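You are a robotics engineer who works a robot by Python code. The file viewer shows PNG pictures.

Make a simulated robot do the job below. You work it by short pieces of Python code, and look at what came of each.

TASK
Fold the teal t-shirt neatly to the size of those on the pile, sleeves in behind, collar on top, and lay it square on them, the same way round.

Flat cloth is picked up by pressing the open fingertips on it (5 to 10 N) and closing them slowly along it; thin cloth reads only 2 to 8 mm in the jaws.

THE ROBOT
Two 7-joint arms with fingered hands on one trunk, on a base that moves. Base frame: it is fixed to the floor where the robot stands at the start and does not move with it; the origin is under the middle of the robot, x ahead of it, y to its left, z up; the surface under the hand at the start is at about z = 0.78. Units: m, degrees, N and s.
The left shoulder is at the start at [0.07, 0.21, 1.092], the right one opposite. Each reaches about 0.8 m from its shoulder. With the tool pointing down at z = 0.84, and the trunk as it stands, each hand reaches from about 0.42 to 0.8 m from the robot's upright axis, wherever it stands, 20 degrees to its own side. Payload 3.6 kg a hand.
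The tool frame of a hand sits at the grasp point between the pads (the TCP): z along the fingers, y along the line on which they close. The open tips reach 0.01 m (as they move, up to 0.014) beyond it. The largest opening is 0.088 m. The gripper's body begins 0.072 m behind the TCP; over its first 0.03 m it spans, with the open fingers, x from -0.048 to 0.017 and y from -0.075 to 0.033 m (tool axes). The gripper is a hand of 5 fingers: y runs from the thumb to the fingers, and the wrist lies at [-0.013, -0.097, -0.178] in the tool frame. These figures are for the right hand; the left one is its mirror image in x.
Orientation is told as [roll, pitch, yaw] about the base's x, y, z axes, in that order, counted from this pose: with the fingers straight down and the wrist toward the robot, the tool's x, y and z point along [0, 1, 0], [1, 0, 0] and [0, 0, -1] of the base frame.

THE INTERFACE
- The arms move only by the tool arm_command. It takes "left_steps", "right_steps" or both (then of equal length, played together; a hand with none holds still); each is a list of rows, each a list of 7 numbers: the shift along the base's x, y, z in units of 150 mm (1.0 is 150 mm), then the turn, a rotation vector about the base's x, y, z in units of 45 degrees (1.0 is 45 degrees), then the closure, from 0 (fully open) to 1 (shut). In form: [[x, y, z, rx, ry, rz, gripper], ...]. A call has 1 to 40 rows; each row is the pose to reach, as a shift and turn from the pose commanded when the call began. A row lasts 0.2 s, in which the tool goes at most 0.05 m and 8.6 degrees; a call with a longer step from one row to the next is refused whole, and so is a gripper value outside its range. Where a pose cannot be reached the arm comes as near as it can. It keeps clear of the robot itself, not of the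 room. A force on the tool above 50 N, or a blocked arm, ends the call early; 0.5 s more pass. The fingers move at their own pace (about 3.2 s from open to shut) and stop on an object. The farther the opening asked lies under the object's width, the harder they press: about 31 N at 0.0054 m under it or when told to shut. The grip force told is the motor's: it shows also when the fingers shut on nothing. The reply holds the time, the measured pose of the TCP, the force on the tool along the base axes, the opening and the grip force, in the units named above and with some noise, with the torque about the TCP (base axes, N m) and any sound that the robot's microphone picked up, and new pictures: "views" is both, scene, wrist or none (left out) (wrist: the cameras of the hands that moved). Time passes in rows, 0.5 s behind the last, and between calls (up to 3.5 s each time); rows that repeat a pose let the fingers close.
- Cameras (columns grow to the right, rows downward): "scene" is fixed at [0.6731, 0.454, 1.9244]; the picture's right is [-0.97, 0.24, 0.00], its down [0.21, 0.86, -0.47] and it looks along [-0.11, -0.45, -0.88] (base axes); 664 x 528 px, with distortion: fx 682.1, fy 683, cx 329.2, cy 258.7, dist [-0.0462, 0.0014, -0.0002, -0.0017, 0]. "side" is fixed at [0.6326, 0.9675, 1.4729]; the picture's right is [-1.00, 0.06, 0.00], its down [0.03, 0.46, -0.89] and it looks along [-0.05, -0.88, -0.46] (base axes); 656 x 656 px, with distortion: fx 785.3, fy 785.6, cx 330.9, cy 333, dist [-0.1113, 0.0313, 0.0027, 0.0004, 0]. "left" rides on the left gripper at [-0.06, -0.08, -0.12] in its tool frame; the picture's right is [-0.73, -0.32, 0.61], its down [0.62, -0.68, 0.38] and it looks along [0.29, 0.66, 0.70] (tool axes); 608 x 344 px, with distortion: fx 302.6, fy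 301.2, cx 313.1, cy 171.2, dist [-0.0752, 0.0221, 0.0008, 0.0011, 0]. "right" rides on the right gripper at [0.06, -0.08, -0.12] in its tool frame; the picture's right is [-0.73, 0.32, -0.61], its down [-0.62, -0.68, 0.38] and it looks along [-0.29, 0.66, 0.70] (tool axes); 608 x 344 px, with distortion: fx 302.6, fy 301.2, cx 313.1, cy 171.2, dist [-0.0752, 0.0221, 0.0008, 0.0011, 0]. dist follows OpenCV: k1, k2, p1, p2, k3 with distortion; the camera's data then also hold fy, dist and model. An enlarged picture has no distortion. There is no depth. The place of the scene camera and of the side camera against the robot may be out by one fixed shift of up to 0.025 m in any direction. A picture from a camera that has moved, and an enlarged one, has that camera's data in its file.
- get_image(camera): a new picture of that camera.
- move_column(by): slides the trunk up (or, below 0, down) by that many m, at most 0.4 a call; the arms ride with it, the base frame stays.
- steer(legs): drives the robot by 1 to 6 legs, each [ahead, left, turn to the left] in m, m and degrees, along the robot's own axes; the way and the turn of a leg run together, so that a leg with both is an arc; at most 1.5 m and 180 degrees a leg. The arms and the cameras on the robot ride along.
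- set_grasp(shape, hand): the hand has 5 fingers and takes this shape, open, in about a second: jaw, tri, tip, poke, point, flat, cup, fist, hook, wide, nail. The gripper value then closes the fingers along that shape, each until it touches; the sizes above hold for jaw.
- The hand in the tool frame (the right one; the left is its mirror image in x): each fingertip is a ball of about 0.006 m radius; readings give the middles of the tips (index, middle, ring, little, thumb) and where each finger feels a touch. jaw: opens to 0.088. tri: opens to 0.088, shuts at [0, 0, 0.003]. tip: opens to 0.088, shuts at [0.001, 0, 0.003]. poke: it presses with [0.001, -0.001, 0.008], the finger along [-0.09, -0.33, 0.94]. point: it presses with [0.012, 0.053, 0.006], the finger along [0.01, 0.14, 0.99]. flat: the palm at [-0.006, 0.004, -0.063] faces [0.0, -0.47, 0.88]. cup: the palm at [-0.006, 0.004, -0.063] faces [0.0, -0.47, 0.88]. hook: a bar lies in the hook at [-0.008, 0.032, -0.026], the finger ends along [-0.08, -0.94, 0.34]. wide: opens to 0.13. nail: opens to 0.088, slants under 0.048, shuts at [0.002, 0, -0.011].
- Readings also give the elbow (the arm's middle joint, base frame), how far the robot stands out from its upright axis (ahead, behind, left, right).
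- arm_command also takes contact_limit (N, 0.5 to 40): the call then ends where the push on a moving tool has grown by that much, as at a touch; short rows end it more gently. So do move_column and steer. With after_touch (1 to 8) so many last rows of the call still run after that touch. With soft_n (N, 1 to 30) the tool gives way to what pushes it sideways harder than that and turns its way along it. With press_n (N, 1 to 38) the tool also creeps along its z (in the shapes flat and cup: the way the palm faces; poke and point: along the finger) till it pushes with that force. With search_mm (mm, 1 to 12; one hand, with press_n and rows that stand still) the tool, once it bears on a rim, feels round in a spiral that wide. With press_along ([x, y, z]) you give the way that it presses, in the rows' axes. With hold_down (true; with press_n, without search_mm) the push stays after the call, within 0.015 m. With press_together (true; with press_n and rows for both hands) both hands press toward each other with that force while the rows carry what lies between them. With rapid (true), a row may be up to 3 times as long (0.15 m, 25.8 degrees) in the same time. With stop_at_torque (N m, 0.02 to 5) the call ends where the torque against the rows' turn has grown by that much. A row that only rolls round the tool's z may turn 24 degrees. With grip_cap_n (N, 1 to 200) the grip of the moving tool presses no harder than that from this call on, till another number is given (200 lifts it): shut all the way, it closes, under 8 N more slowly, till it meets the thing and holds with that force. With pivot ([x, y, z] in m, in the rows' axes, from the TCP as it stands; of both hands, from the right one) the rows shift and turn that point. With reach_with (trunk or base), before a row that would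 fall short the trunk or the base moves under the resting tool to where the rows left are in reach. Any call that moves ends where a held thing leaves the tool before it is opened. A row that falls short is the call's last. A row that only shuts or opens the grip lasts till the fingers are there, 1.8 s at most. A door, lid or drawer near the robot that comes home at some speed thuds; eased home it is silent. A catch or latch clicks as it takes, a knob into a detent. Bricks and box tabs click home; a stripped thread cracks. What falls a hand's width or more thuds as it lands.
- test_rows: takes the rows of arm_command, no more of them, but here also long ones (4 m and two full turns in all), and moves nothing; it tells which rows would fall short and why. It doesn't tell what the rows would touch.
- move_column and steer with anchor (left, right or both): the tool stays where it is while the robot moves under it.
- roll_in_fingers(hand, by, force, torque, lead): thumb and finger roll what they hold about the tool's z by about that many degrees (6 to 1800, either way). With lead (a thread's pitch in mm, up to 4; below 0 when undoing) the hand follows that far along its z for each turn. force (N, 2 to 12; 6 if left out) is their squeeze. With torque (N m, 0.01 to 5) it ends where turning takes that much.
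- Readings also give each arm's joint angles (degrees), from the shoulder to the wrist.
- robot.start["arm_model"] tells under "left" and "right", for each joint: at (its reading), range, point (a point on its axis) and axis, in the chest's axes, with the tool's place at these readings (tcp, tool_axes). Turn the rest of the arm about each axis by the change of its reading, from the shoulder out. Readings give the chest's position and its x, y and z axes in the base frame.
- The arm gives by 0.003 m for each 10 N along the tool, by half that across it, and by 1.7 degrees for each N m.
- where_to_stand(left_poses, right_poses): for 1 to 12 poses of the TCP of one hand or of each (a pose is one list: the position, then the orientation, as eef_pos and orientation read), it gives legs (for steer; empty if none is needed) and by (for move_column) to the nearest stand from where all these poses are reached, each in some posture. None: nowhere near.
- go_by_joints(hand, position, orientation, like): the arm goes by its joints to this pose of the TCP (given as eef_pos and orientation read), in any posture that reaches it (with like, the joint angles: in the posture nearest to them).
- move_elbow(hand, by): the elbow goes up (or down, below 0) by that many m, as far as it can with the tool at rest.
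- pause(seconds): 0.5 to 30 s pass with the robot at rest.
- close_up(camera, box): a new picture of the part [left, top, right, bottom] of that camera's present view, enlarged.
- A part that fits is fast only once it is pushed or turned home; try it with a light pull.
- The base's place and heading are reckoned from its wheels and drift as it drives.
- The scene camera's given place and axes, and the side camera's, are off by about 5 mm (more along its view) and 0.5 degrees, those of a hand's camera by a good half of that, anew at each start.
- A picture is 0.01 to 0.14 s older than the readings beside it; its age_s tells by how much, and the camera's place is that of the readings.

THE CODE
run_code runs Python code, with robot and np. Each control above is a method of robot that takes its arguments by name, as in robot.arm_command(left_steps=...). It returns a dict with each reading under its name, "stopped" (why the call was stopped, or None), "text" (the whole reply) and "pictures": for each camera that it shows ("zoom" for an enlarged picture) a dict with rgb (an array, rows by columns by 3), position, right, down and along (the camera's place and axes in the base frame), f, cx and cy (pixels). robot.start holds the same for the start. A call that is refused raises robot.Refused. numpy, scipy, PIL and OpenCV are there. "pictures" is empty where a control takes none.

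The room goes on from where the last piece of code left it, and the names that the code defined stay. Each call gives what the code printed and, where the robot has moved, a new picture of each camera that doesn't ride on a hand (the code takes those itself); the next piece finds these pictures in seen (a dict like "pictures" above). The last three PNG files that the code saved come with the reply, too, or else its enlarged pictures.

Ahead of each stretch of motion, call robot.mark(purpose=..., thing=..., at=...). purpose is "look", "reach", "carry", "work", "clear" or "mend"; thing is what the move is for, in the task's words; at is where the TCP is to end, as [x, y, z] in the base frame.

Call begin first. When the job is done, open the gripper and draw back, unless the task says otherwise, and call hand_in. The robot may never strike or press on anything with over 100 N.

Request:
begin()

```text
The code runs in /workdir/runs/start0.
time: 0.0
left_eef_pos: [0.4929, 0.24, 1.0426]
left_orientation: [0.0, 0.1, 0.0]
left_force: [0.0, 0.0, 0.0]
left_ft_torque: [0.0, 0.0, 0.0]
left_grip_width: 0.0877
left_finger_force: 0.1
left_shape: jaw
left_fingertips: [[-0.0042, 0.0487, 0.0022], [0.009, 0.0513, 0.0024], [0.0226, 0.0502, -0.0004], [0.0355, 0.0475, -0.0161], [-0.0004, -0.0497, 0.0014]]
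left_joint angles: [112.9, 64.6, -91.3, 119.8, 77.6, -80.9, 56.3]
left_elbow: [0.216, 0.475, 1.153]
right_eef_pos: [0.5415, -0.1732, 1.1017]
right_orientation: [0.0, 0.1, 0.0]
right_force: [0.0, 0.0, 0.0]
right_ft_torque: [0.0, 0.0, 0.0]
right_grip_width: 0.0877
right_finger_force: 0.0
right_shape: jaw
right_fingertips: [[0.0054, 0.048, 0.0023], [-0.0088, 0.0501, 0.0026], [-0.0228, 0.05, 0.0002], [-0.0358, 0.0478, -0.0164], [-0.0012, -0.0494, 0.0006]]
right_joint angles: [121.9, 46.4, -96.5, 103.2, 84.1, -80.9, 57.5]
right_elbow: [0.269, -0.412, 1.212]
trunk travel left (down, up): [-0.628, 0.312]
robot x, y, heading: [0.0004, 0.0004, -0.3]
stands out: [0.6, 0.27, 0.54, 0.48]
chest position: [0.0029, 0.0003, 1.0921]
chest axes: [[1.0, 0.0, -0.0027], [0.0, 1.0, -0.0003], [0.0027, 0.0003, 1.0]]
at 0 s; pictures: scene, side
```

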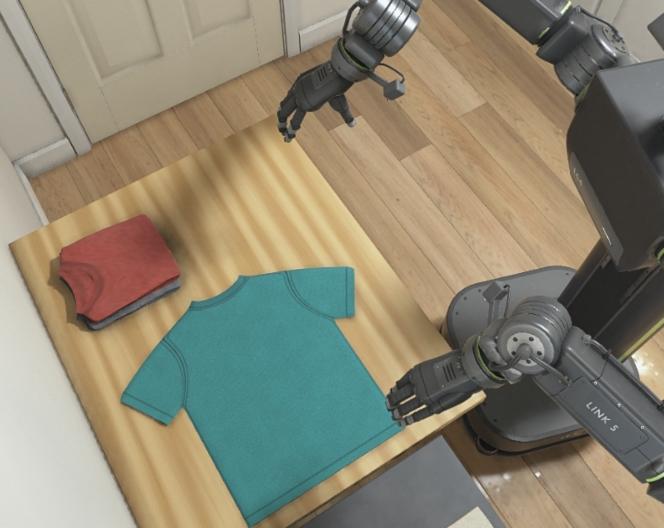

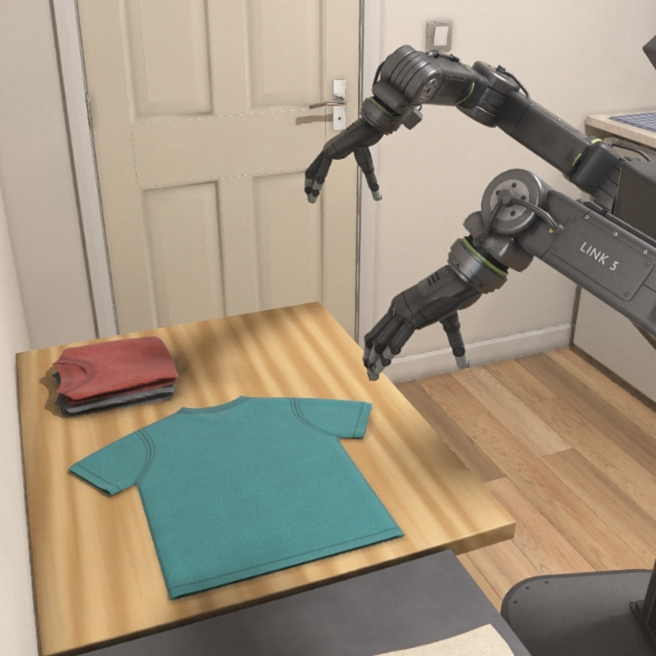

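```python
import numpy as np, cv2, json
from PIL import Image
print(robot.start.keys())
for k,v in robot.start['pictures'].items():
    print(k,{a:b for a,b in v.items() if a!='rgb'})
print(robot.start['arm_model'])
z1=robot.close_up(camera='scene',box=[30,190,210,350])
z2=robot.close_up(camera='side',box=[30,310,200,440])
z3=robot.close_up(camera='scene',box=[100,230,420,528])
```

```text
dict_keys(['stopped', 'text', 'time', 'left_eef_pos', 'left_orientation', 'left_force', 'left_ft_torque', 'left_grip_width', 'left_finger_force', 'left_shape', 'left_fingertips', 'left_joint angles', 'left_elbow', 'right_eef_pos', 'right_orientation', 'right_force', 'right_ft_torque', 'right_grip_width', 'right_finger_force', 'right_shape', 'right_fingertips', 'right_joint angles', 'right_elbow', 'trunk travel left (down, up)', 'robot x, y, heading', 'stands out', 'chest position', 'chest axes', 'pictures', 'arm_model'])
scene {'position': array([0.6731, 0.454 , 1.9244]), 'right': array([-0.9714,  0.2376,  0.    ]), 'down': array([ 0.2101,  0.8588, -0.4673]), 'along': array([-0.111 , -0.4539, -0.8841]), 'f': 682.1, 'cx': 329.2, 'cy': 258.7, 'fy': 683.0, 'dist': array([-0.0462,  0.0014, -0.0002, -0.0017,  0.    ]), 'model': 'radial', 'age_s': 0.08}
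right {'position': array([ 0.4617, -0.1141,  1.2224]), 'right': array([ 0.3234, -0.7257,  0.6073]), 'down': array([-0.682 , -0.6236, -0.382 ]), 'along': array([ 0.6559, -0.2906, -0.6966]), 'f': 302.6, 'cx': 313.1, 'cy': 171.2, 'fy': 301.2, 'dist': array([-0.0752,  0.0221,  0.0008,  0.0011,  0.    ]), 'model': 'radial', 'age_s': 0.049}
left {'position': array([0.4138, 0.1811, 1.1627]), 'right': array([-0.3226, -0.7265, -0.6066]), 'down': array([-0.6823,  0.6227, -0.383 ]), 'along': array([ 0.6561,  0.2904, -0.6966]), 'f': 302.6, 'cx': 313.1, 'cy': 171.2, 'fy': 301.2, 'dist': array([-0.0752,  0.0221,  0.0008,  0.0011,  0.    ]), 'model': 'radial', 'age_s': 0.054}
side {'position': array([0.6326, 0.9675, 1.4729]), 'right': array([-0.9981,  0.0617,  0.    ]), 'down': array([ 0.0287,  0.4636, -0.8856]), 'along': array([-0.0547, -0.8839, -0.4645]), 'f': 785.3, 'cx': 330.9, 'cy': 333.0, 'fy': 785.6, 'dist': array([-0.1113,  0.0313,  0.0027,  0.0004,  0.    ]), 'model': 'radial', 'age_s': 0.077}
{'left': {'at': [112.92, 64.57, -91.25, 119.82, 77.6, -80.94, 56.34], 'range': [[-66.0, 170.0], [-23.0, 147.0], [-147.0, 147.0], [2.0, 144.0], [-164.0, 164.0], [-81.0, 81.0], [-172.0, 172.0]], 'point': [[0.0671, 0.142, 0.0004], [0.0671, 0.21, 0.0004], [0.1035, 0.2931, 0.0159], [0.2127, 0.4745, 0.0618], [0.2844, 0.4145, 0.0901], [0.3897, 0.2518, 0.1308], [0.423, 0.2519, 0.087]], 'axis': [[0.0, -1.0, -0.0003], [-0.3918, -0.0003, 0.92], [-0.3951, -0.903, -0.1686], [0.3736, 0.0097, -0.9275], [-0.5317, 0.8216, -0.2056], [-0.6622, -0.5546, -0.5039], [-0.6052, -0.0008, 0.7961]], 'slides': [False, False, False, False, False, False, False], 'tcp': [0.4873, 0.2394, -0.0467], 'tool_axes': [[-0.0008, 1.0, 0.0004], [1.0, 0.0008, 0.0042], [0.0042, 0.0004, -1.0]]}, 'right': {'at': [121.88, 46.4, -96.46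, 103.18, 84.1, -80.91, 57.48], 'range': [[-66.0, 170.0], [-23.0, 147.0], [-147.0, 147.0], [2.0, 144.0], [-164.0, 164.0], [-81.0, 81.0], [-172.0, 172.0]], 'point': [[0.0671, -0.1427, 0.0003], [0.0671, -0.2106, 0.0003], [0.1209, -0.2773, 0.0339], [0.266, -0.4129, 0.1207], [0.3353, -0.3513, 0.1512], [0.438, -0.1865, 0.1899], [0.4713, -0.1865, 0.1461]], 'axis': [[0.0, -1.0, -0.0003], [0.5304, 0.0003, -0.8478], [0.5847, -0.7242, 0.3656], [-0.4579, 0.0774, 0.8856], [0.5187, 0.8323, 0.1955], [0.6711, -0.5381, 0.51], [0.6049, -0.0002, -0.7963]], 'slides': [False, False, False, False, False, False, False], 'tcp': [0.5356, -0.1739, 0.0125], 'tool_axes': [[0.0006, 1.0, 0.0002], [1.0, -0.0006, 0.0039], [0.0039, 0.0002, -1.0]]}}
at 0 s; pictures: 002_zoom.png, 003_zoom.png, 004_zoom.png
```

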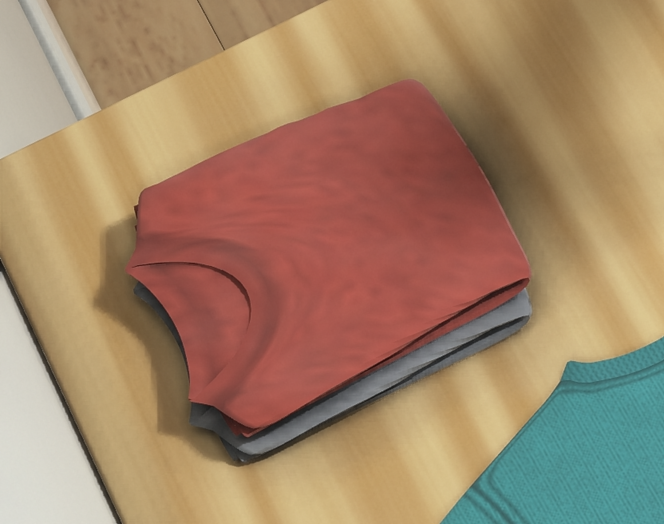

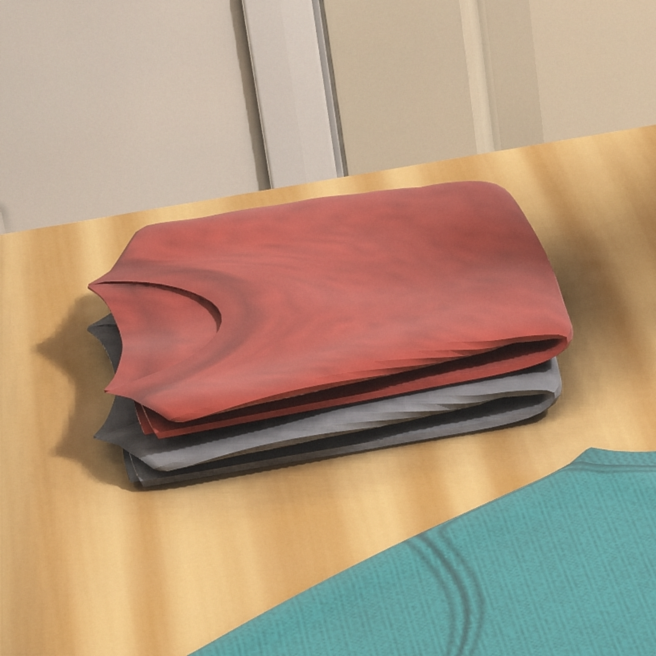

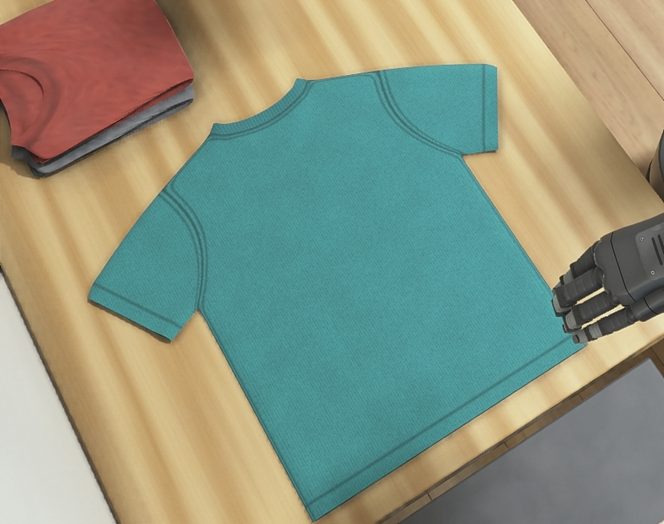

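```python
def proj(cam,P):
    P=np.asarray(P,float); d=P-cam['position']
    x=d@cam['right']; y=d@cam['down']; z=d@cam['along']
    x=x/z;y=y/z
    if cam.get('dist') is not None:
        k1,k2,p1,p2,k3=cam['dist']; r2=x*x+y*y
        s=1+k1*r2+k2*r2*r2+k3*r2**3
        x,y=x*s+2*p1*x*y+p2*(r2+2*x*x), y*s+p1*(r2+2*y*y)+2*p2*x*y
    return np.stack([cam['cx']+cam['f']*x, cam['cy']+cam.get('fy',cam['f'])*y],-1)
def ray(cam,uv):
    K=np.array([[cam['f'],0,cam['cx']],[0,cam.get('fy',cam['f']),cam['cy']],[0,0,1]])
    D=np.array(cam['dist'],float) if cam.get('dist') is not None else np.zeros(5)
    p=cv2.undistortPoints(np.array([[uv]],float),K,D)[0,0]
    d=p[0]*cam['right']+p[1]*cam['down']+cam['along']
    return d/np.linalg.norm(d)
def onz(cam,uv,z):
    d=ray(cam,uv); t=(z-cam['position'][2])/d[2]
    return cam['position']+t*d
def tri(c1,uv1,c2,uv2):
    d1=ray(c1,uv1);d2=ray(c2,uv2)
    t=np.linalg.lstsq(np.stack([d1,-d2],1),c2['position']-c1['position'],rcond=None)[0]
    a=c1['position']+t[0]*d1;b=c2['position']+t[1]*d2
    return (a+b)/2,np.linalg.norm(a-b)
def top(cam,z,xr=(0.25,1.2),yr=(-0.55,0.45),s=900,grid=True):
    # image: up = +x, left = +y
    H=int((xr[1]-xr[0])*s);W=int((yr[1]-yr[0])*s)
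    X=xr[1]-np.arange(H)/s; Y=yr[1]-np.arange(W)/s
    P=np.stack(np.broadcast_arrays(X[:,None],Y[None,:],z),-1).astype(float)
    uv=proj(cam,P).astype(np.float32)
    im=cv2.remap(np.ascontiguousarray(cam['rgb']).astype(np.uint8),uv[...,0],uv[...,1],cv2.INTER_CUBIC)
    if grid:
        ov=im.copy()
        for x in np.arange(np.ceil(xr[0]*20)/20,xr[1],0.05):
            r=int(round((xr[1]-x)*s)); cv2.line(ov,(0,r),(W,r),(255,255,255),1); cv2.putText(im,'%.2f'%x,(2,r-2),0,0.4,(0,0,0),1);cv2.putText(ov,'%.2f'%x,(2,r-2),0,0.4,(0,0,0),1)
        for y in np.arange(np.ceil(yr[0]*20)/20,yr[1],0.05):
            c=int(round((yr[1]-y)*s)); cv2.line(ov,(c,0),(c,H),(255,255,255),1); cv2.putText(im,'%.2f'%y,(c+1,12),0,0.35,(0,0,0),1);cv2.putText(ov,'%.2f'%y,(c+1,12),0,0.35,(0,0,0),1)
        im=cv2.addWeighted(im,0.75,ov,0.25,0)
    return im
def save(n,im): Image.fromarray(im).save(n)
S0=robot.start['pictures']
sc,sd=S0['scene'],S0['side']
pairs={'tableFarR':((9,245),(16,353)),'tableNearL':((485,392),(516,524)),'hemFar':((250,526),(170,599)),'slvFarTop':((121,400),(68,471)),'slvFarBot':((166,424),(111,495)),
'slvNearTop':((353,267),(372,403)),'slvNearBot':((354,317),(364,438)),'collarFar':((192,302),(183,408)),'collarNear':((241,276),(243,396))}
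for k,(a,b) in pairs.items():
    p,e=tri(sc,a,sd,b); print(k,p.round(3),round(e,4), onz(sc,a,0.78).round(3), onz(sd,b,0.78).round(3))
save('t_scene.png',top(sc,0.78)); save('t_side.png',top(sd,0.78))
save('hands.png',np.vstack([S0['left']['rgb'],S0['right']['rgb']]))
```

```text
tableFarR [ 1.13  -0.309  0.78 ] 0.0115 [ 1.124 -0.31   0.78 ] [ 1.136 -0.309  0.78 ]
tableNearL [0.329 0.178 0.761] 0.0103 [0.33  0.183 0.78 ] [0.343 0.2   0.78 ]
hemFar [0.772 0.302 0.78 ] 0.0152 [0.764 0.301 0.78 ] [0.779 0.303 0.78 ]
slvFarTop [0.949 0.049 0.778] 0.0136 [0.942 0.048 0.78 ] [0.955 0.051 0.78 ]
slvFarBot [0.877 0.108 0.78 ] 0.0107 [0.872 0.107 0.78 ] [0.883 0.108 0.78 ]
slvNearTop [ 0.494 -0.106  0.778] 0.0093 [ 0.49  -0.106  0.78 ] [ 0.499 -0.103  0.78 ]
slvNearBot [ 0.518 -0.006  0.78 ] 0.0079 [ 0.514 -0.007  0.78 ] [ 0.522 -0.006  0.78 ]
collarFar [ 0.8   -0.105  0.781] 0.0094 [ 0.796 -0.106  0.78 ] [ 0.805 -0.106  0.78 ]
collarNear [ 0.704 -0.136  0.781] 0.011 [ 0.699 -0.137  0.78 ] [ 0.71  -0.137  0.78 ]
at 0 s; pictures: t_scene.png, t_side.png, hands.png
```

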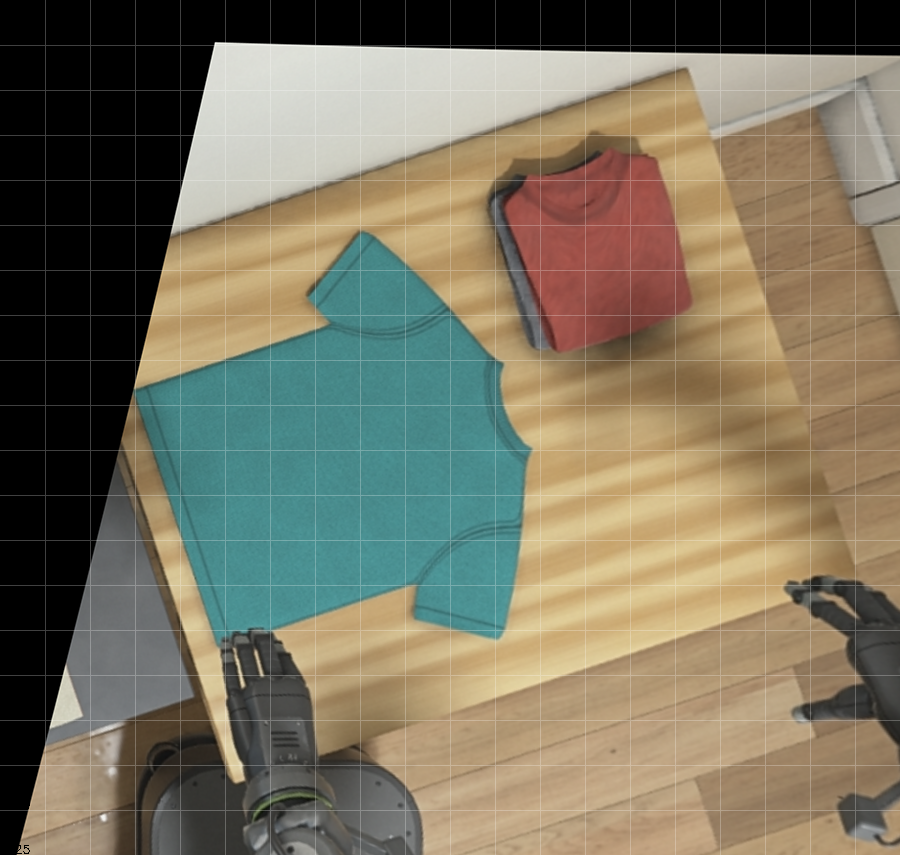

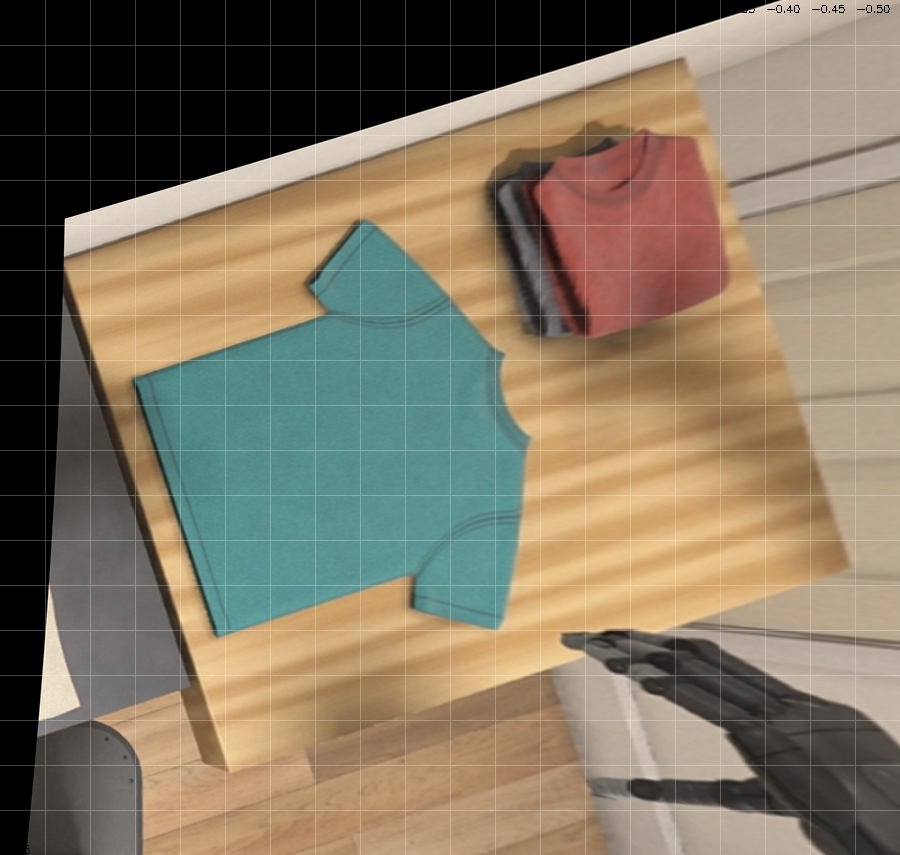

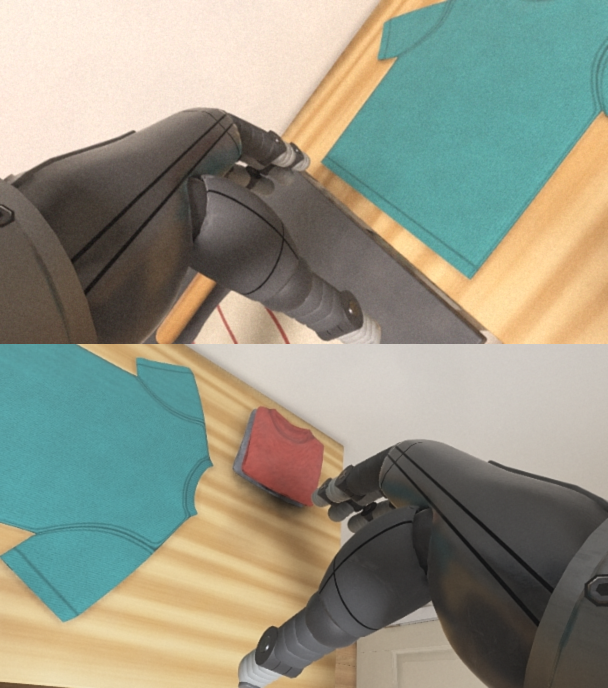

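```python
L=robot.get_image(camera='left')['pictures']['left']; R=robot.get_image(camera='right')['pictures']['right']
save('t_left.png',top(L,0.78)); save('t_right.png',top(R,0.78))
save('hands.png',cv2.resize(np.vstack([L['rgb'],R['rgb']]),None,fx=2,fy=2,interpolation=cv2.INTER_CUBIC))
```

```text
at 0 s; pictures: t_left.png, t_right.png, hands.png
```

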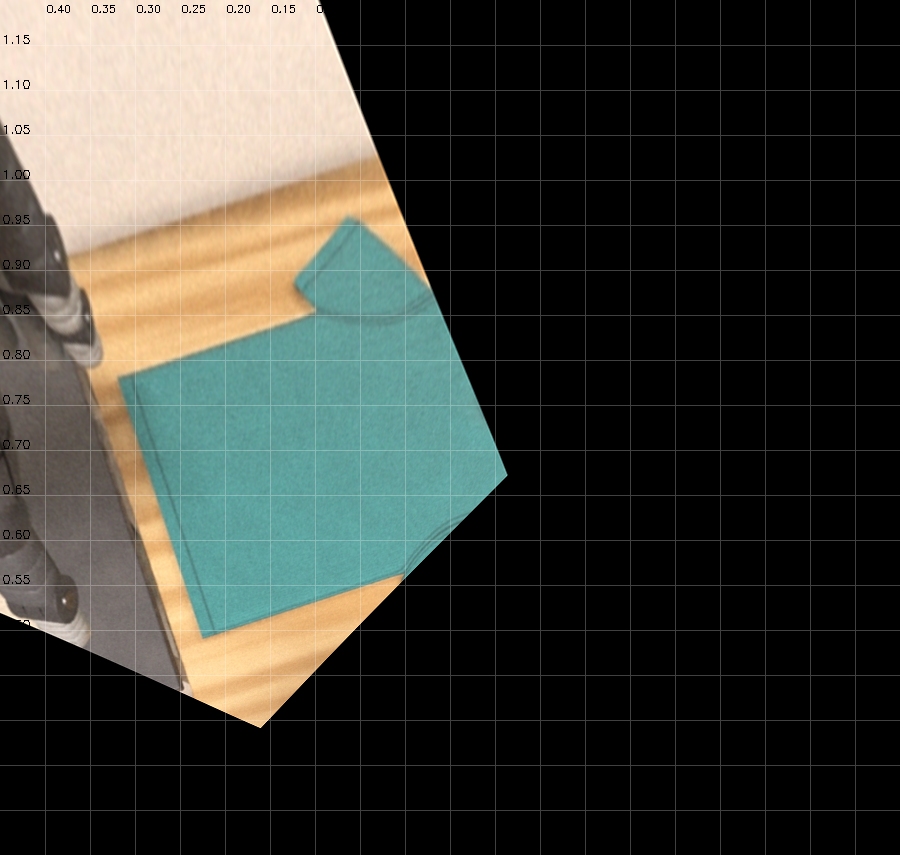

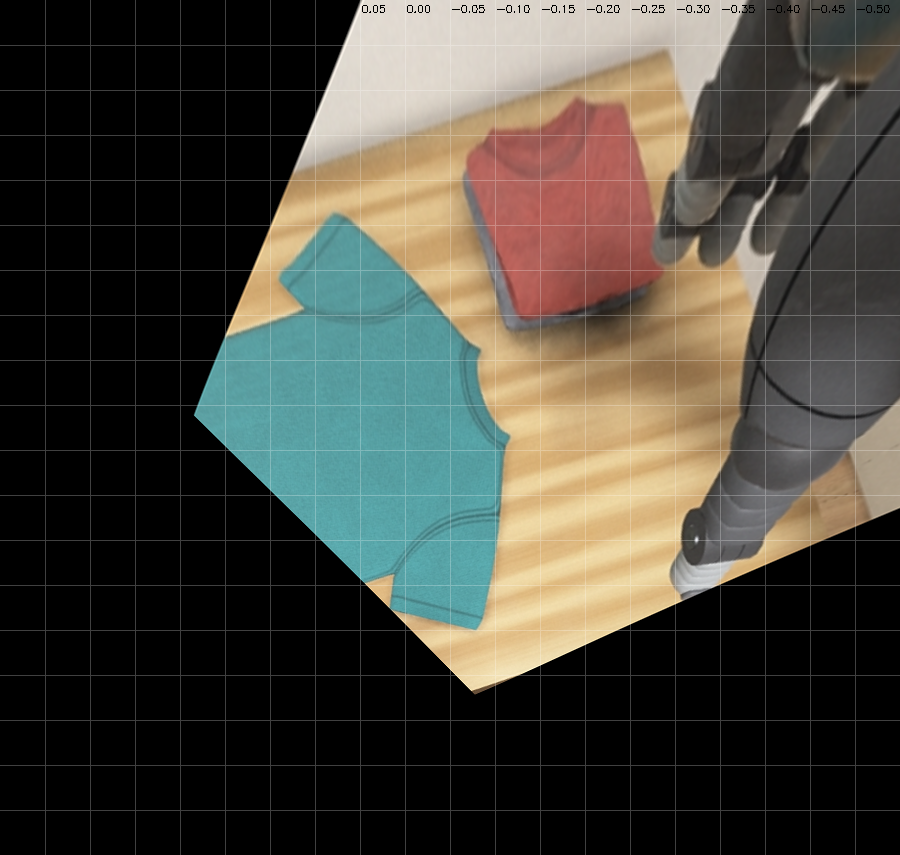

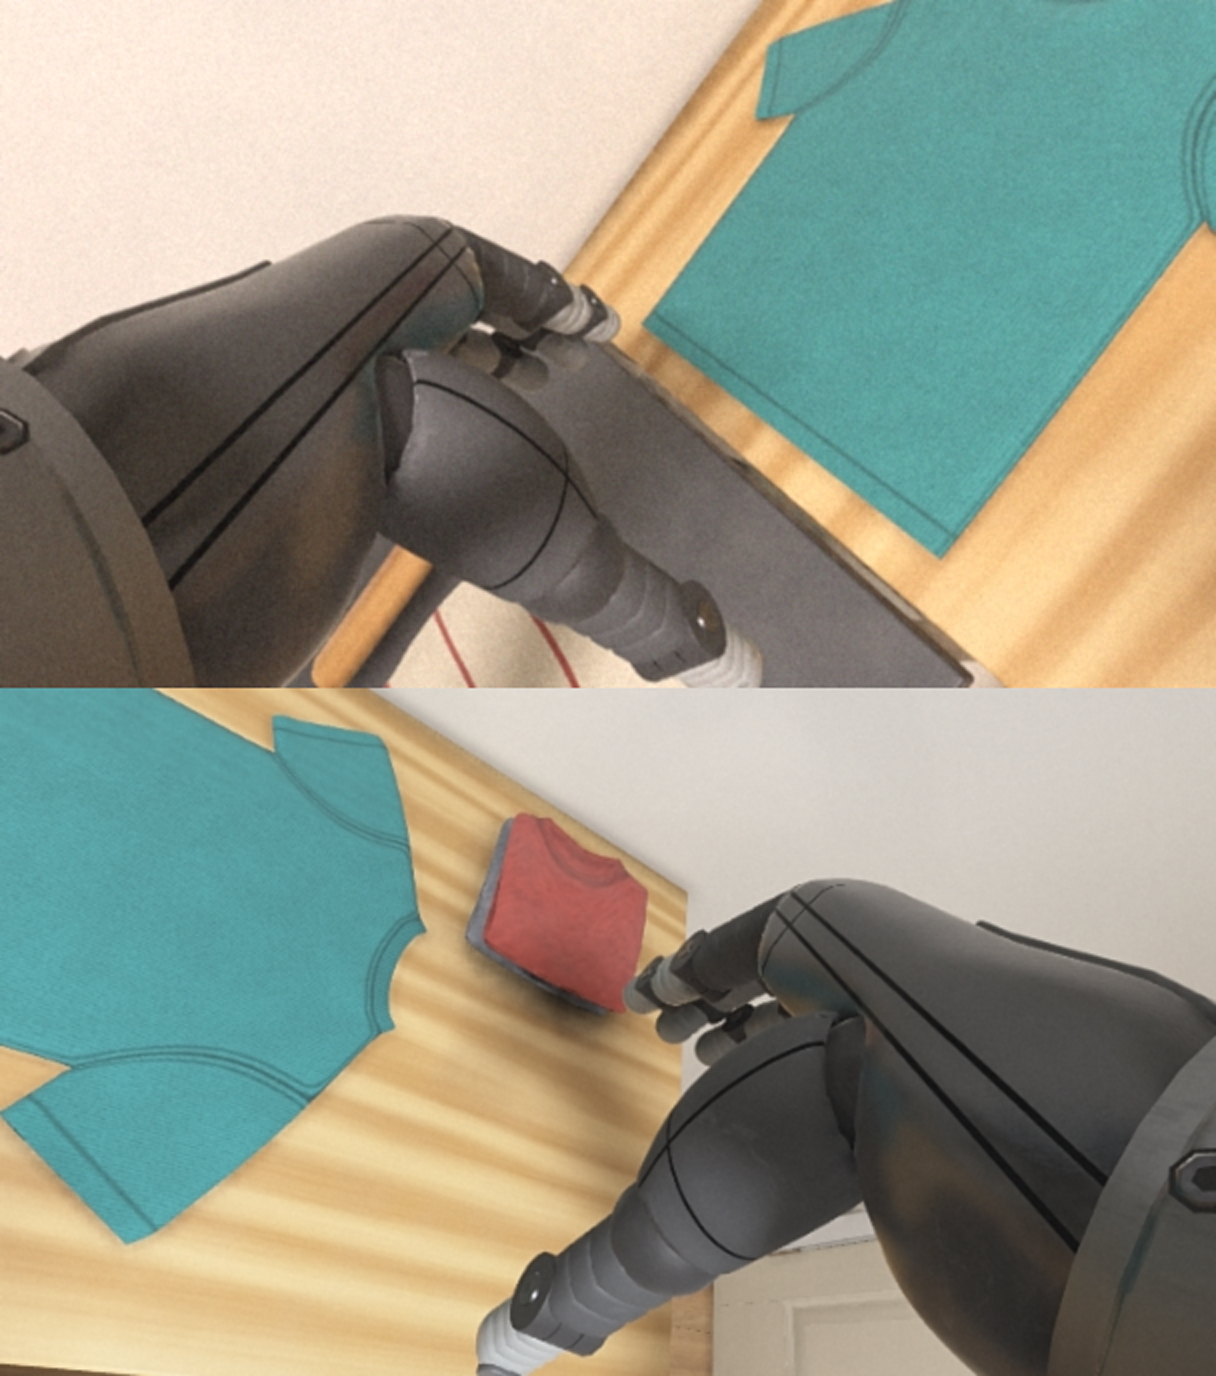

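```python
zp_r=robot.close_up(camera='right',box=[210,40,350,180])['pictures']['zoom']
zp_s=robot.close_up(camera='side',box=[40,320,190,430])['pictures']['zoom']
zp_c=robot.close_up(camera='scene',box=[45,205,195,340])['pictures']['zoom']
for z in (zp_r,zp_s,zp_c): print(z['rgb'].shape,{a:b for a,b in z.items() if a!='rgb'})
```

```text
(346, 608, 3) {'position': array([ 0.4617, -0.1141,  1.2224]), 'right': array([ 0.3234, -0.7257,  0.6073]), 'down': array([-0.682 , -0.6236, -0.382 ]), 'along': array([ 0.6559, -0.2906, -0.6966]), 'f': 726.2, 'cx': 385.8, 'cy': 324.1, 'age_s': 0.049}
(656, 656, 3) {'position': array([0.6326, 0.9675, 1.4729]), 'right': array([-0.9981,  0.0617,  0.    ]), 'down': array([ 0.0287,  0.4636, -0.8856]), 'along': array([-0.0547, -0.8839, -0.4645]), 'f': 3337.5, 'cx': 1257.1, 'cy': 147.9, 'age_s': 0.077}
(524, 664, 3) {'position': array([0.6731, 0.454 , 1.9244]), 'right': array([-0.9714,  0.2376,  0.    ]), 'down': array([ 0.2101,  0.8588, -0.4673]), 'along': array([-0.111 , -0.4539, -0.8841]), 'f': 2630.2, 'cx': 1142.5, 'cy': 207.9, 'age_s': 0.08}
at 0 s; pictures: 007_zoom.png, 008_zoom.png, 009_zoom.png
```

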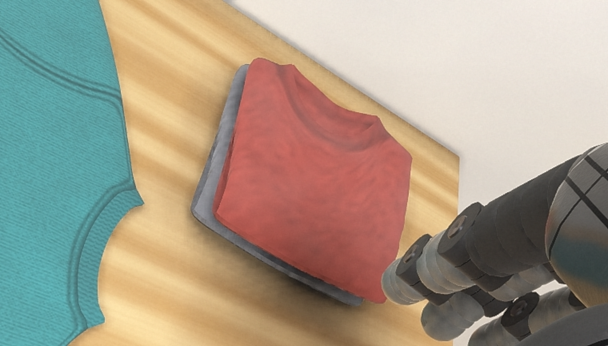

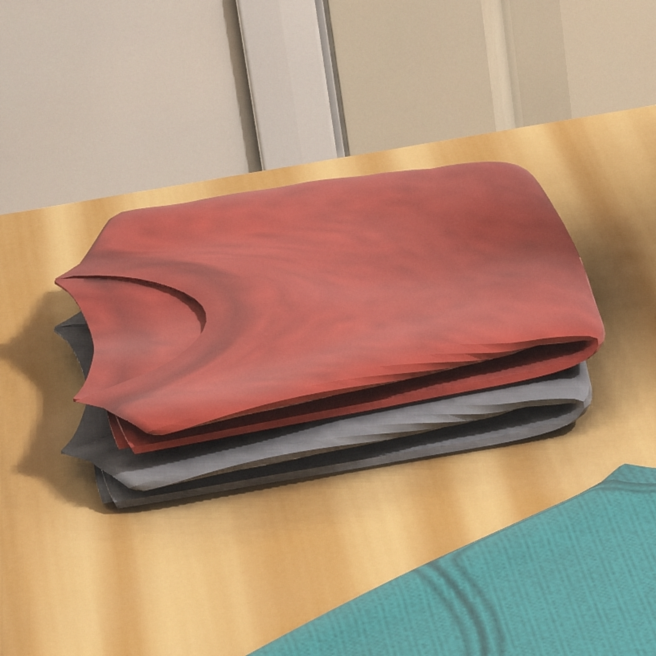

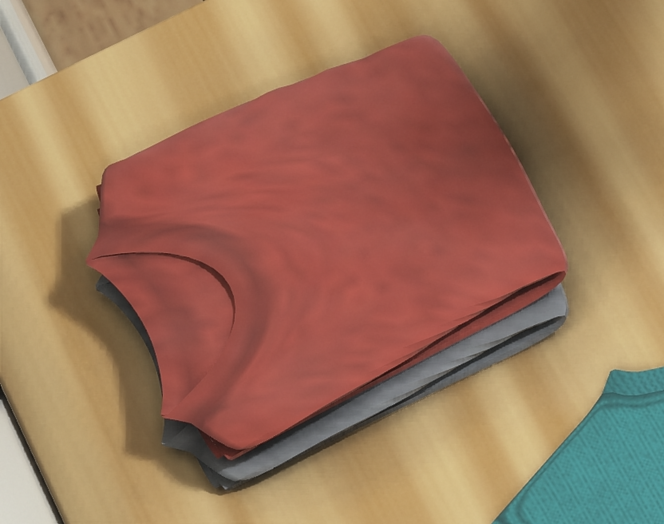

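```python
a=robot.close_up(camera='side',box=[55,420,185,530])
b=robot.close_up(camera='side',box=[160,370,270,440])
c=robot.close_up(camera='side',box=[150,500,430,656])
```

```text
at 0 s; pictures: 010_zoom.png, 011_zoom.png, 012_zoom.png
```

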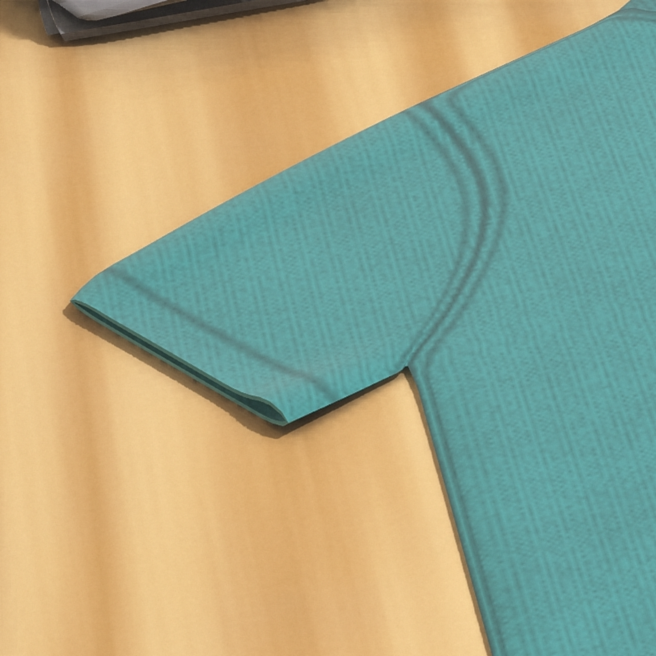

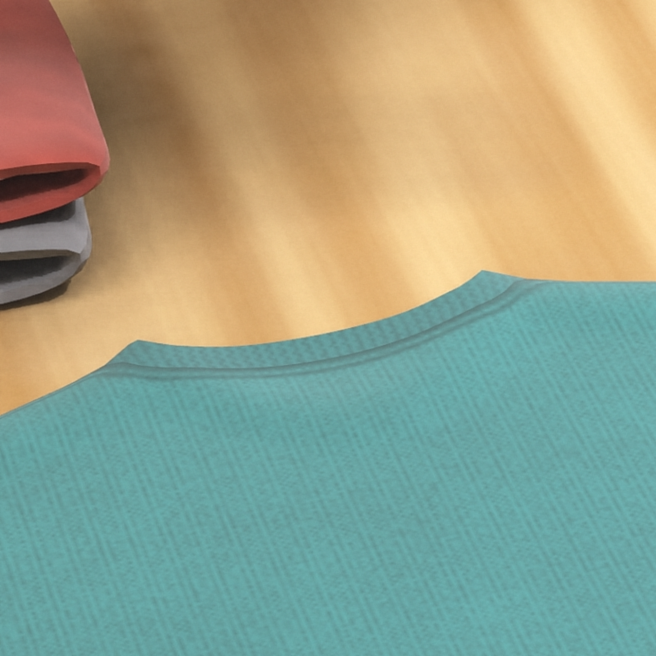

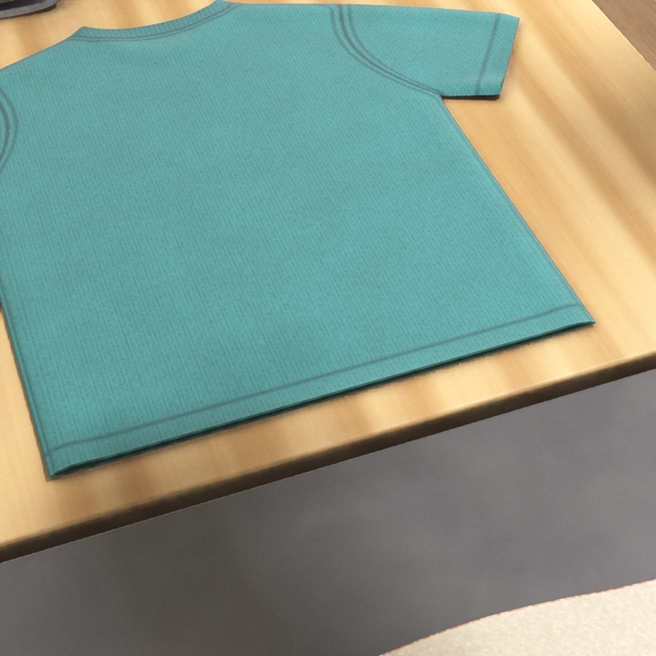

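```python
def tealmask(rgb):
    f=rgb.astype(float); return ((f[...,1]+f[...,2])/2-f[...,0])
def corners(cam,guess,z=0.78,s=2000):
    xr=(0.4,1.05);yr=(-0.25,0.4)
    im=top(cam,z,xr,yr,s,False); m=(cv2.GaussianBlur(tealmask(im),(0,0),1.5)>0).astype(np.uint8)
    m&=(im.sum(-1)>60).astype(np.uint8)
    m=cv2.morphologyEx(m,cv2.MORPH_OPEN,np.ones((3,3),np.uint8))
    cs,_=cv2.findContours(m,cv2.RETR_EXTERNAL,cv2.CHAIN_APPROX_NONE); c=max(cs,key=cv2.contourArea)
    ap=cv2.approxPolyDP(c,7,True)[:,0]
    return np.c_[xr[1]-ap[:,1]/s, yr[1]-ap[:,0]/s]
for n,c in dict(sc=sc,sd=sd,L=L,R=R).items():
    print(n); print(corners(c,None).round(4).tolist())
# fingertips
from scipy.spatial.transform import Rotation as Rot
R0=np.array([[0,1,0],[1,0,0],[0,0,-1]],float).T
def toolR(o): return Rot.from_euler('xyz',o,degrees=True).as_matrix()@R0
st=robot.start
tips={h:np.array(st[h+'_eef_pos'])+np.array(st[h+'_fingertips'])@toolR(st[h+'_orientation']).T for h in('left','right')}
outs=[]
for camn,box in (('scene',[265,90,375,160]),('side',[290,150,400,220]),('side',[350,310,480,400])):
    z=robot.close_up(camera=camn,box=box)['pictures']['zoom']; im=z['rgb'].copy()
    for h in tips:
        for p in proj(z,tips[h]): cv2.circle(im,(int(p[0]),int(p[1])),4,(255,0,0),-1)
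    save('tips%d.png'%len(outs),im); outs.append(z)
```

```text
sc
[[0.942, 0.043], [0.937, 0.055], [0.8715, 0.108], [0.839, 0.087], [0.7665, 0.303], [0.482, 0.207], [0.495, 0.188], [0.495, 0.151], [0.501, 0.145], [0.5505, -0.0075], [0.5485, -0.012], [0.516, -0.0095], [0.511, -0.014], [0.49, -0.0985], [0.5, -0.11], [0.5715, -0.1245], [0.702, -0.1395], [0.718, -0.1235], [0.743, -0.111], [0.767, -0.1055], [0.7965, -0.108], [0.8115, -0.0885], [0.8915, -0.017]]
sd
[[0.954, 0.041], [0.9495, 0.054], [0.8845, 0.1065], [0.855, 0.0855], [0.851, 0.088], [0.778, 0.302], [0.4935, 0.2095], [0.5615, -0.005], [0.5595, -0.0105], [0.523, -0.012], [0.5025, -0.1025], [0.5105, -0.1075], [0.587, -0.123], [0.691, -0.1315], [0.7115, -0.1375], [0.755, -0.1085], [0.7755, -0.104], [0.8055, -0.108], [0.909, -0.011]]
L
[[0.957, 0.06], [0.9545, 0.0685], [0.89, 0.122], [0.882, 0.121], [0.859, 0.101], [0.8515, 0.1025], [0.778, 0.3175], [0.4925, 0.225], [0.563, 0.0025], [0.5565, 0.0015], [0.672, -0.1135], [0.8805, -0.0295]]
R
[[0.9625, 0.0805], [0.893, 0.14], [0.857, 0.114], [0.827, 0.201], [0.7385, 0.235], [0.553, 0.046], [0.562, 0.0135], [0.5225, 0.016], [0.5005, -0.0775], [0.517, -0.087], [0.5605, -0.096], [0.6915, -0.1085], [0.716, -0.1155], [0.7315, -0.099], [0.7545, -0.087], [0.782, -0.08], [0.813, -0.0815], [0.9325, 0.035], [0.9565, 0.063]]
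at 0 s; pictures: tips0.png, tips1.png, tips2.png
```

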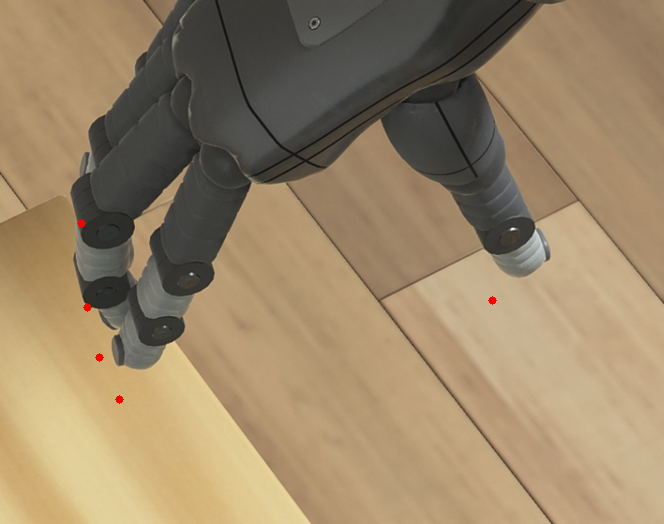

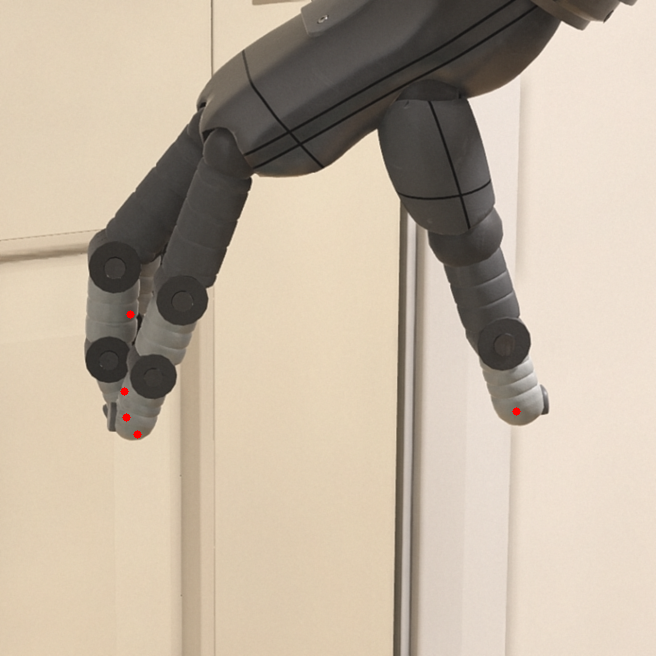

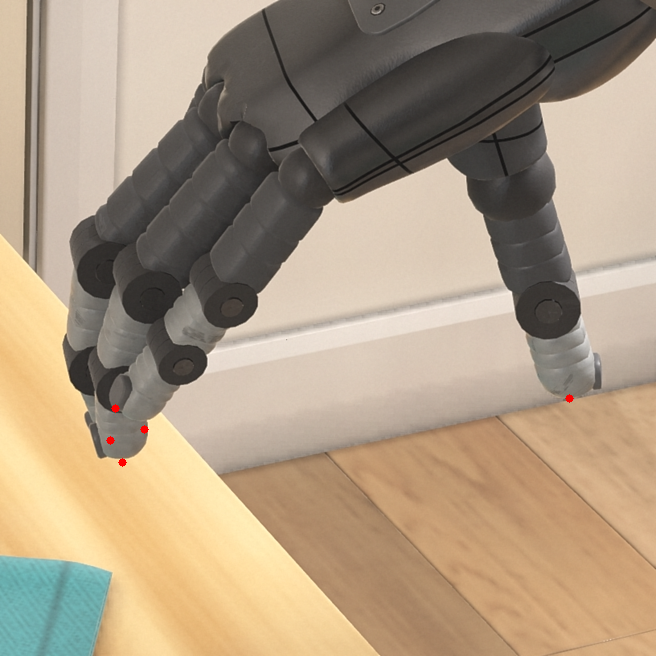

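```python
from scipy.optimize import least_squares
cams=dict(sc=sc,sd=sd,L=L,R=R)
obs={'cuffFarBot':dict(sc=(0.8715,0.108),sd=(0.8845,0.1065),L=(0.888,0.123),R=(0.893,0.140)),
'pitFar':dict(sc=(0.839,0.086),sd=(0.852,0.085),L=(0.853,0.099),R=(0.857,0.113)),
'hemFar':dict(sc=(0.7665,0.303),sd=(0.778,0.302),L=(0.778,0.3175)),
'hemNear':dict(sc=(0.482,0.207),sd=(0.4935,0.2095),L=(0.4925,0.225)),
'pitNear':dict(sc=(0.551,-0.012),sd=(0.5615,-0.009),L=(0.563,0.0025),R=(0.562,0.0125)),
'colNear':dict(sc=(0.702,-0.1395),sd=(0.7115,-0.1375),R=(0.716,-0.1155)),
'colFar':dict(sc=(0.7965,-0.108),sd=(0.8055,-0.108),R=(0.813,-0.0815)),
'cuffNearTop':dict(sc=(0.489,-0.105),sd=(0.501,-0.104),R=(0.500,-0.080)),
'cuffFarTop':dict(sc=(0.943,0.048),sd=(0.956,0.048),L=(0.959,0.064),R=(0.9635,0.077))}
O=[(i,c,ray(cams[c],proj(cams[c],[*xy,0.78]))) for i,(k,d) in enumerate(obs.items()) for c,xy in d.items()]
F=[('sc',tips['right'][4],ray(outs[0],(520,258))),('sc',tips['right'][0],ray(outs[0],(143,350))),('sd',tips['right'][4],ray(outs[1],(513,406))),('sd',tips['right'][0],ray(outs[1],(136,421))),('sd',tips['left'][4],ray(outs[2],(565,380))),('sd',tips['left'][2],ray(outs[2],(124,440)))]
names=list(cams)
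def unpack(x):
    sh=x[:3]; D={}
    for j,n in enumerate(names):
        D[n]=(x[3+6*j:6+6*j]+(sh if n in('sc','sd') else 0), Rot.from_rotvec(x[6+6*j:9+6*j]).as_matrix())
    return D,x[27],x[28:].reshape(-1,2)
def res(x):
    D,z,P=unpack(x); r=list(x[:3]/0.015)
    for j,n in enumerate(names):
        k=1 if n in('sc','sd') else 0.6
        r+=list(x[3+6*j:6+6*j]/(0.004*k))+list(x[6+6*j:9+6*j]/np.radians(0.4*k))
    r.append((z-0.783)/0.005)
    for i,c,d in O:
        r+=list(np.cross(D[c][1]@d,np.r_[P[i],z]-cams[c]['position']-D[c][0])/0.0015)
    for c,p,d in F:
        r+=list(np.cross(D[c][1]@d,p-cams[c]['position']-D[c][0])/0.0015)
    return np.array(r)
x0=np.r_[np.zeros(27),0.783,np.array([d['sd'] for d in obs.values()]).ravel()]
sol=least_squares(res,x0); D,zt,P=unpack(sol.x)
print(sol.cost,zt); 
for n in D: print(n,D[n][0].round(4),np.degrees(Rot.from_matrix(D[n][1]).as_rotvec()).round(2))
def fix(cam,n):
    c=dict(cam); c['position']=cam['position']+D[n][0]
    for a in('right','down','along'): c[a]=D[n][1]@cam[a]
    return c
PP=dict(zip(obs,P))
d=PP['hemFar']-PP['hemNear']+PP['pitFar']-PP['pitNear']; TH=np.arctan2(d[1],d[0]); print(np.degrees(TH))
U=np.array([np.cos(TH),np.sin(TH),0]);V=np.array([-np.sin(TH),np.cos(TH),0])
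for k,p in PP.items(): print(k,p.round(4),(p@U[:2]).round(4),(p@V[:2]).round(4))
pile={'colR':((87,262),(54,281),(379,118)),'colL':((162,416),(74,402),(293,65)),'foldL':((566,270),(602,340),(216,213))}
for k,(a,b,c) in pile.items():
    p,e=tri(fix(zp_c,'sc'),a,fix(zp_s,'sd'),b); p2,e2=tri(fix(zp_c,'sc'),a,fix(zp_r,'R'),c)
    print(k,np.round([p@U,p@V,p[2],e],4),np.round([p2@U,p2@V,p2[2],e2],4))
```

```text
12.95841891079474 0.7857398100393893
sc [0.0076 0.0095 0.0037] [ 0.3  -0.11  0.02]
sd [0.0036 0.0103 0.0002] [-0.04  0.26 -0.06]
L [0.0006 0.     0.0006] [ 0.08 -0.05  0.02]
R [ 0.0012 -0.0028 -0.0025] [-0.31  0.14 -0.21]
18.407751938462095
cuffFarBot [0.8818 0.125 ] 0.8761 -0.1598
pitFar [0.8489 0.1016] 0.8376 -0.1716
hemFar [0.776  0.3178] 0.8367 0.0565
hemNear [0.493  0.2241] 0.5386 0.057
pitNear [0.5613 0.0054] 0.5343 -0.1722
colNear [ 0.7111 -0.1212] 0.6364 -0.3396
colFar [ 0.805  -0.0894] 0.7356 -0.3391
cuffNearTop [ 0.5002 -0.0866] 0.4473 -0.2402
cuffFarTop [0.9525 0.0657] 0.9245 -0.2385
colR [ 9.217e-01 -5.087e-01  8.141e-01  1.000e-04] [ 0.9217 -0.5097  0.8151  0.0029]
colL [ 9.222e-01 -4.175e-01  8.110e-01  6.000e-04] [ 0.9225 -0.4176  0.8125  0.0015]
foldL [ 0.7313 -0.3841  0.8144  0.0012] [ 7.320e-01 -3.841e-01  8.153e-01  8.000e-04]
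at 0 s; pictures: none, as the robot has not moved
```

```python
def W(u,v,z): return u*U+v*V+np.array([0,0,z])
def T(p): p=np.asarray(p); return np.array([p@U,p@V,p[2]])
def topT(cam,z,ur=(0.35,1.05),vr=(-0.7,0.15),s=1100,grid=0.05):
    H=int((ur[1]-ur[0])*s);Wd=int((vr[1]-vr[0])*s)
    uu=ur[1]-np.arange(H)/s; vv=vr[1]-np.arange(Wd)/s
    P=uu[:,None,None]*U+vv[None,:,None]*V+np.array([0,0,z])
    uv=proj(cam,P).astype(np.float32)
    im=cv2.remap(np.ascontiguousarray(cam['rgb']).astype(np.uint8),uv[...,0],uv[...,1],cv2.INTER_CUBIC)
    if grid:
        ov=im.copy()
        us=np.arange(np.ceil(ur[0]/grid)*grid,ur[1],grid); vs=np.arange(np.ceil(vr[0]/grid)*grid,vr[1],grid)
        for x in us: r=int(round((ur[1]-x)*s)); cv2.line(ov,(0,r),(Wd,r),(255,255,255),1)
        for y in vs: c=int(round((vr[1]-y)*s)); cv2.line(ov,(c,0),(c,H),(255,255,255),1)
        im=cv2.addWeighted(im,0.7,ov,0.3,0)
        for x in us: r=int(round((ur[1]-x)*s)); cv2.putText(im,'%.2f'%x,(2,r-2),0,0.4,(0,0,160),1)
        for y in vs: c=int(round((vr[1]-y)*s)); cv2.putText(im,'%.2f'%y,(c+1,12),0,0.38,(0,0,160),1)
    return im
save('a.png',topT(fix(sc,'sc'),0.783))
save('b.png',np.hstack([topT(fix(z,n),0.814,(0.68,0.98),(-0.58,-0.34),2000,0.02) for z,n in((zp_c,'sc'),(zp_s,'sd'),(zp_r,'R'))]))
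save('c.png',topT(fix(sd,'sd'),0.783))
```

```text
at 0 s; pictures: a.png, b.png, c.png
```

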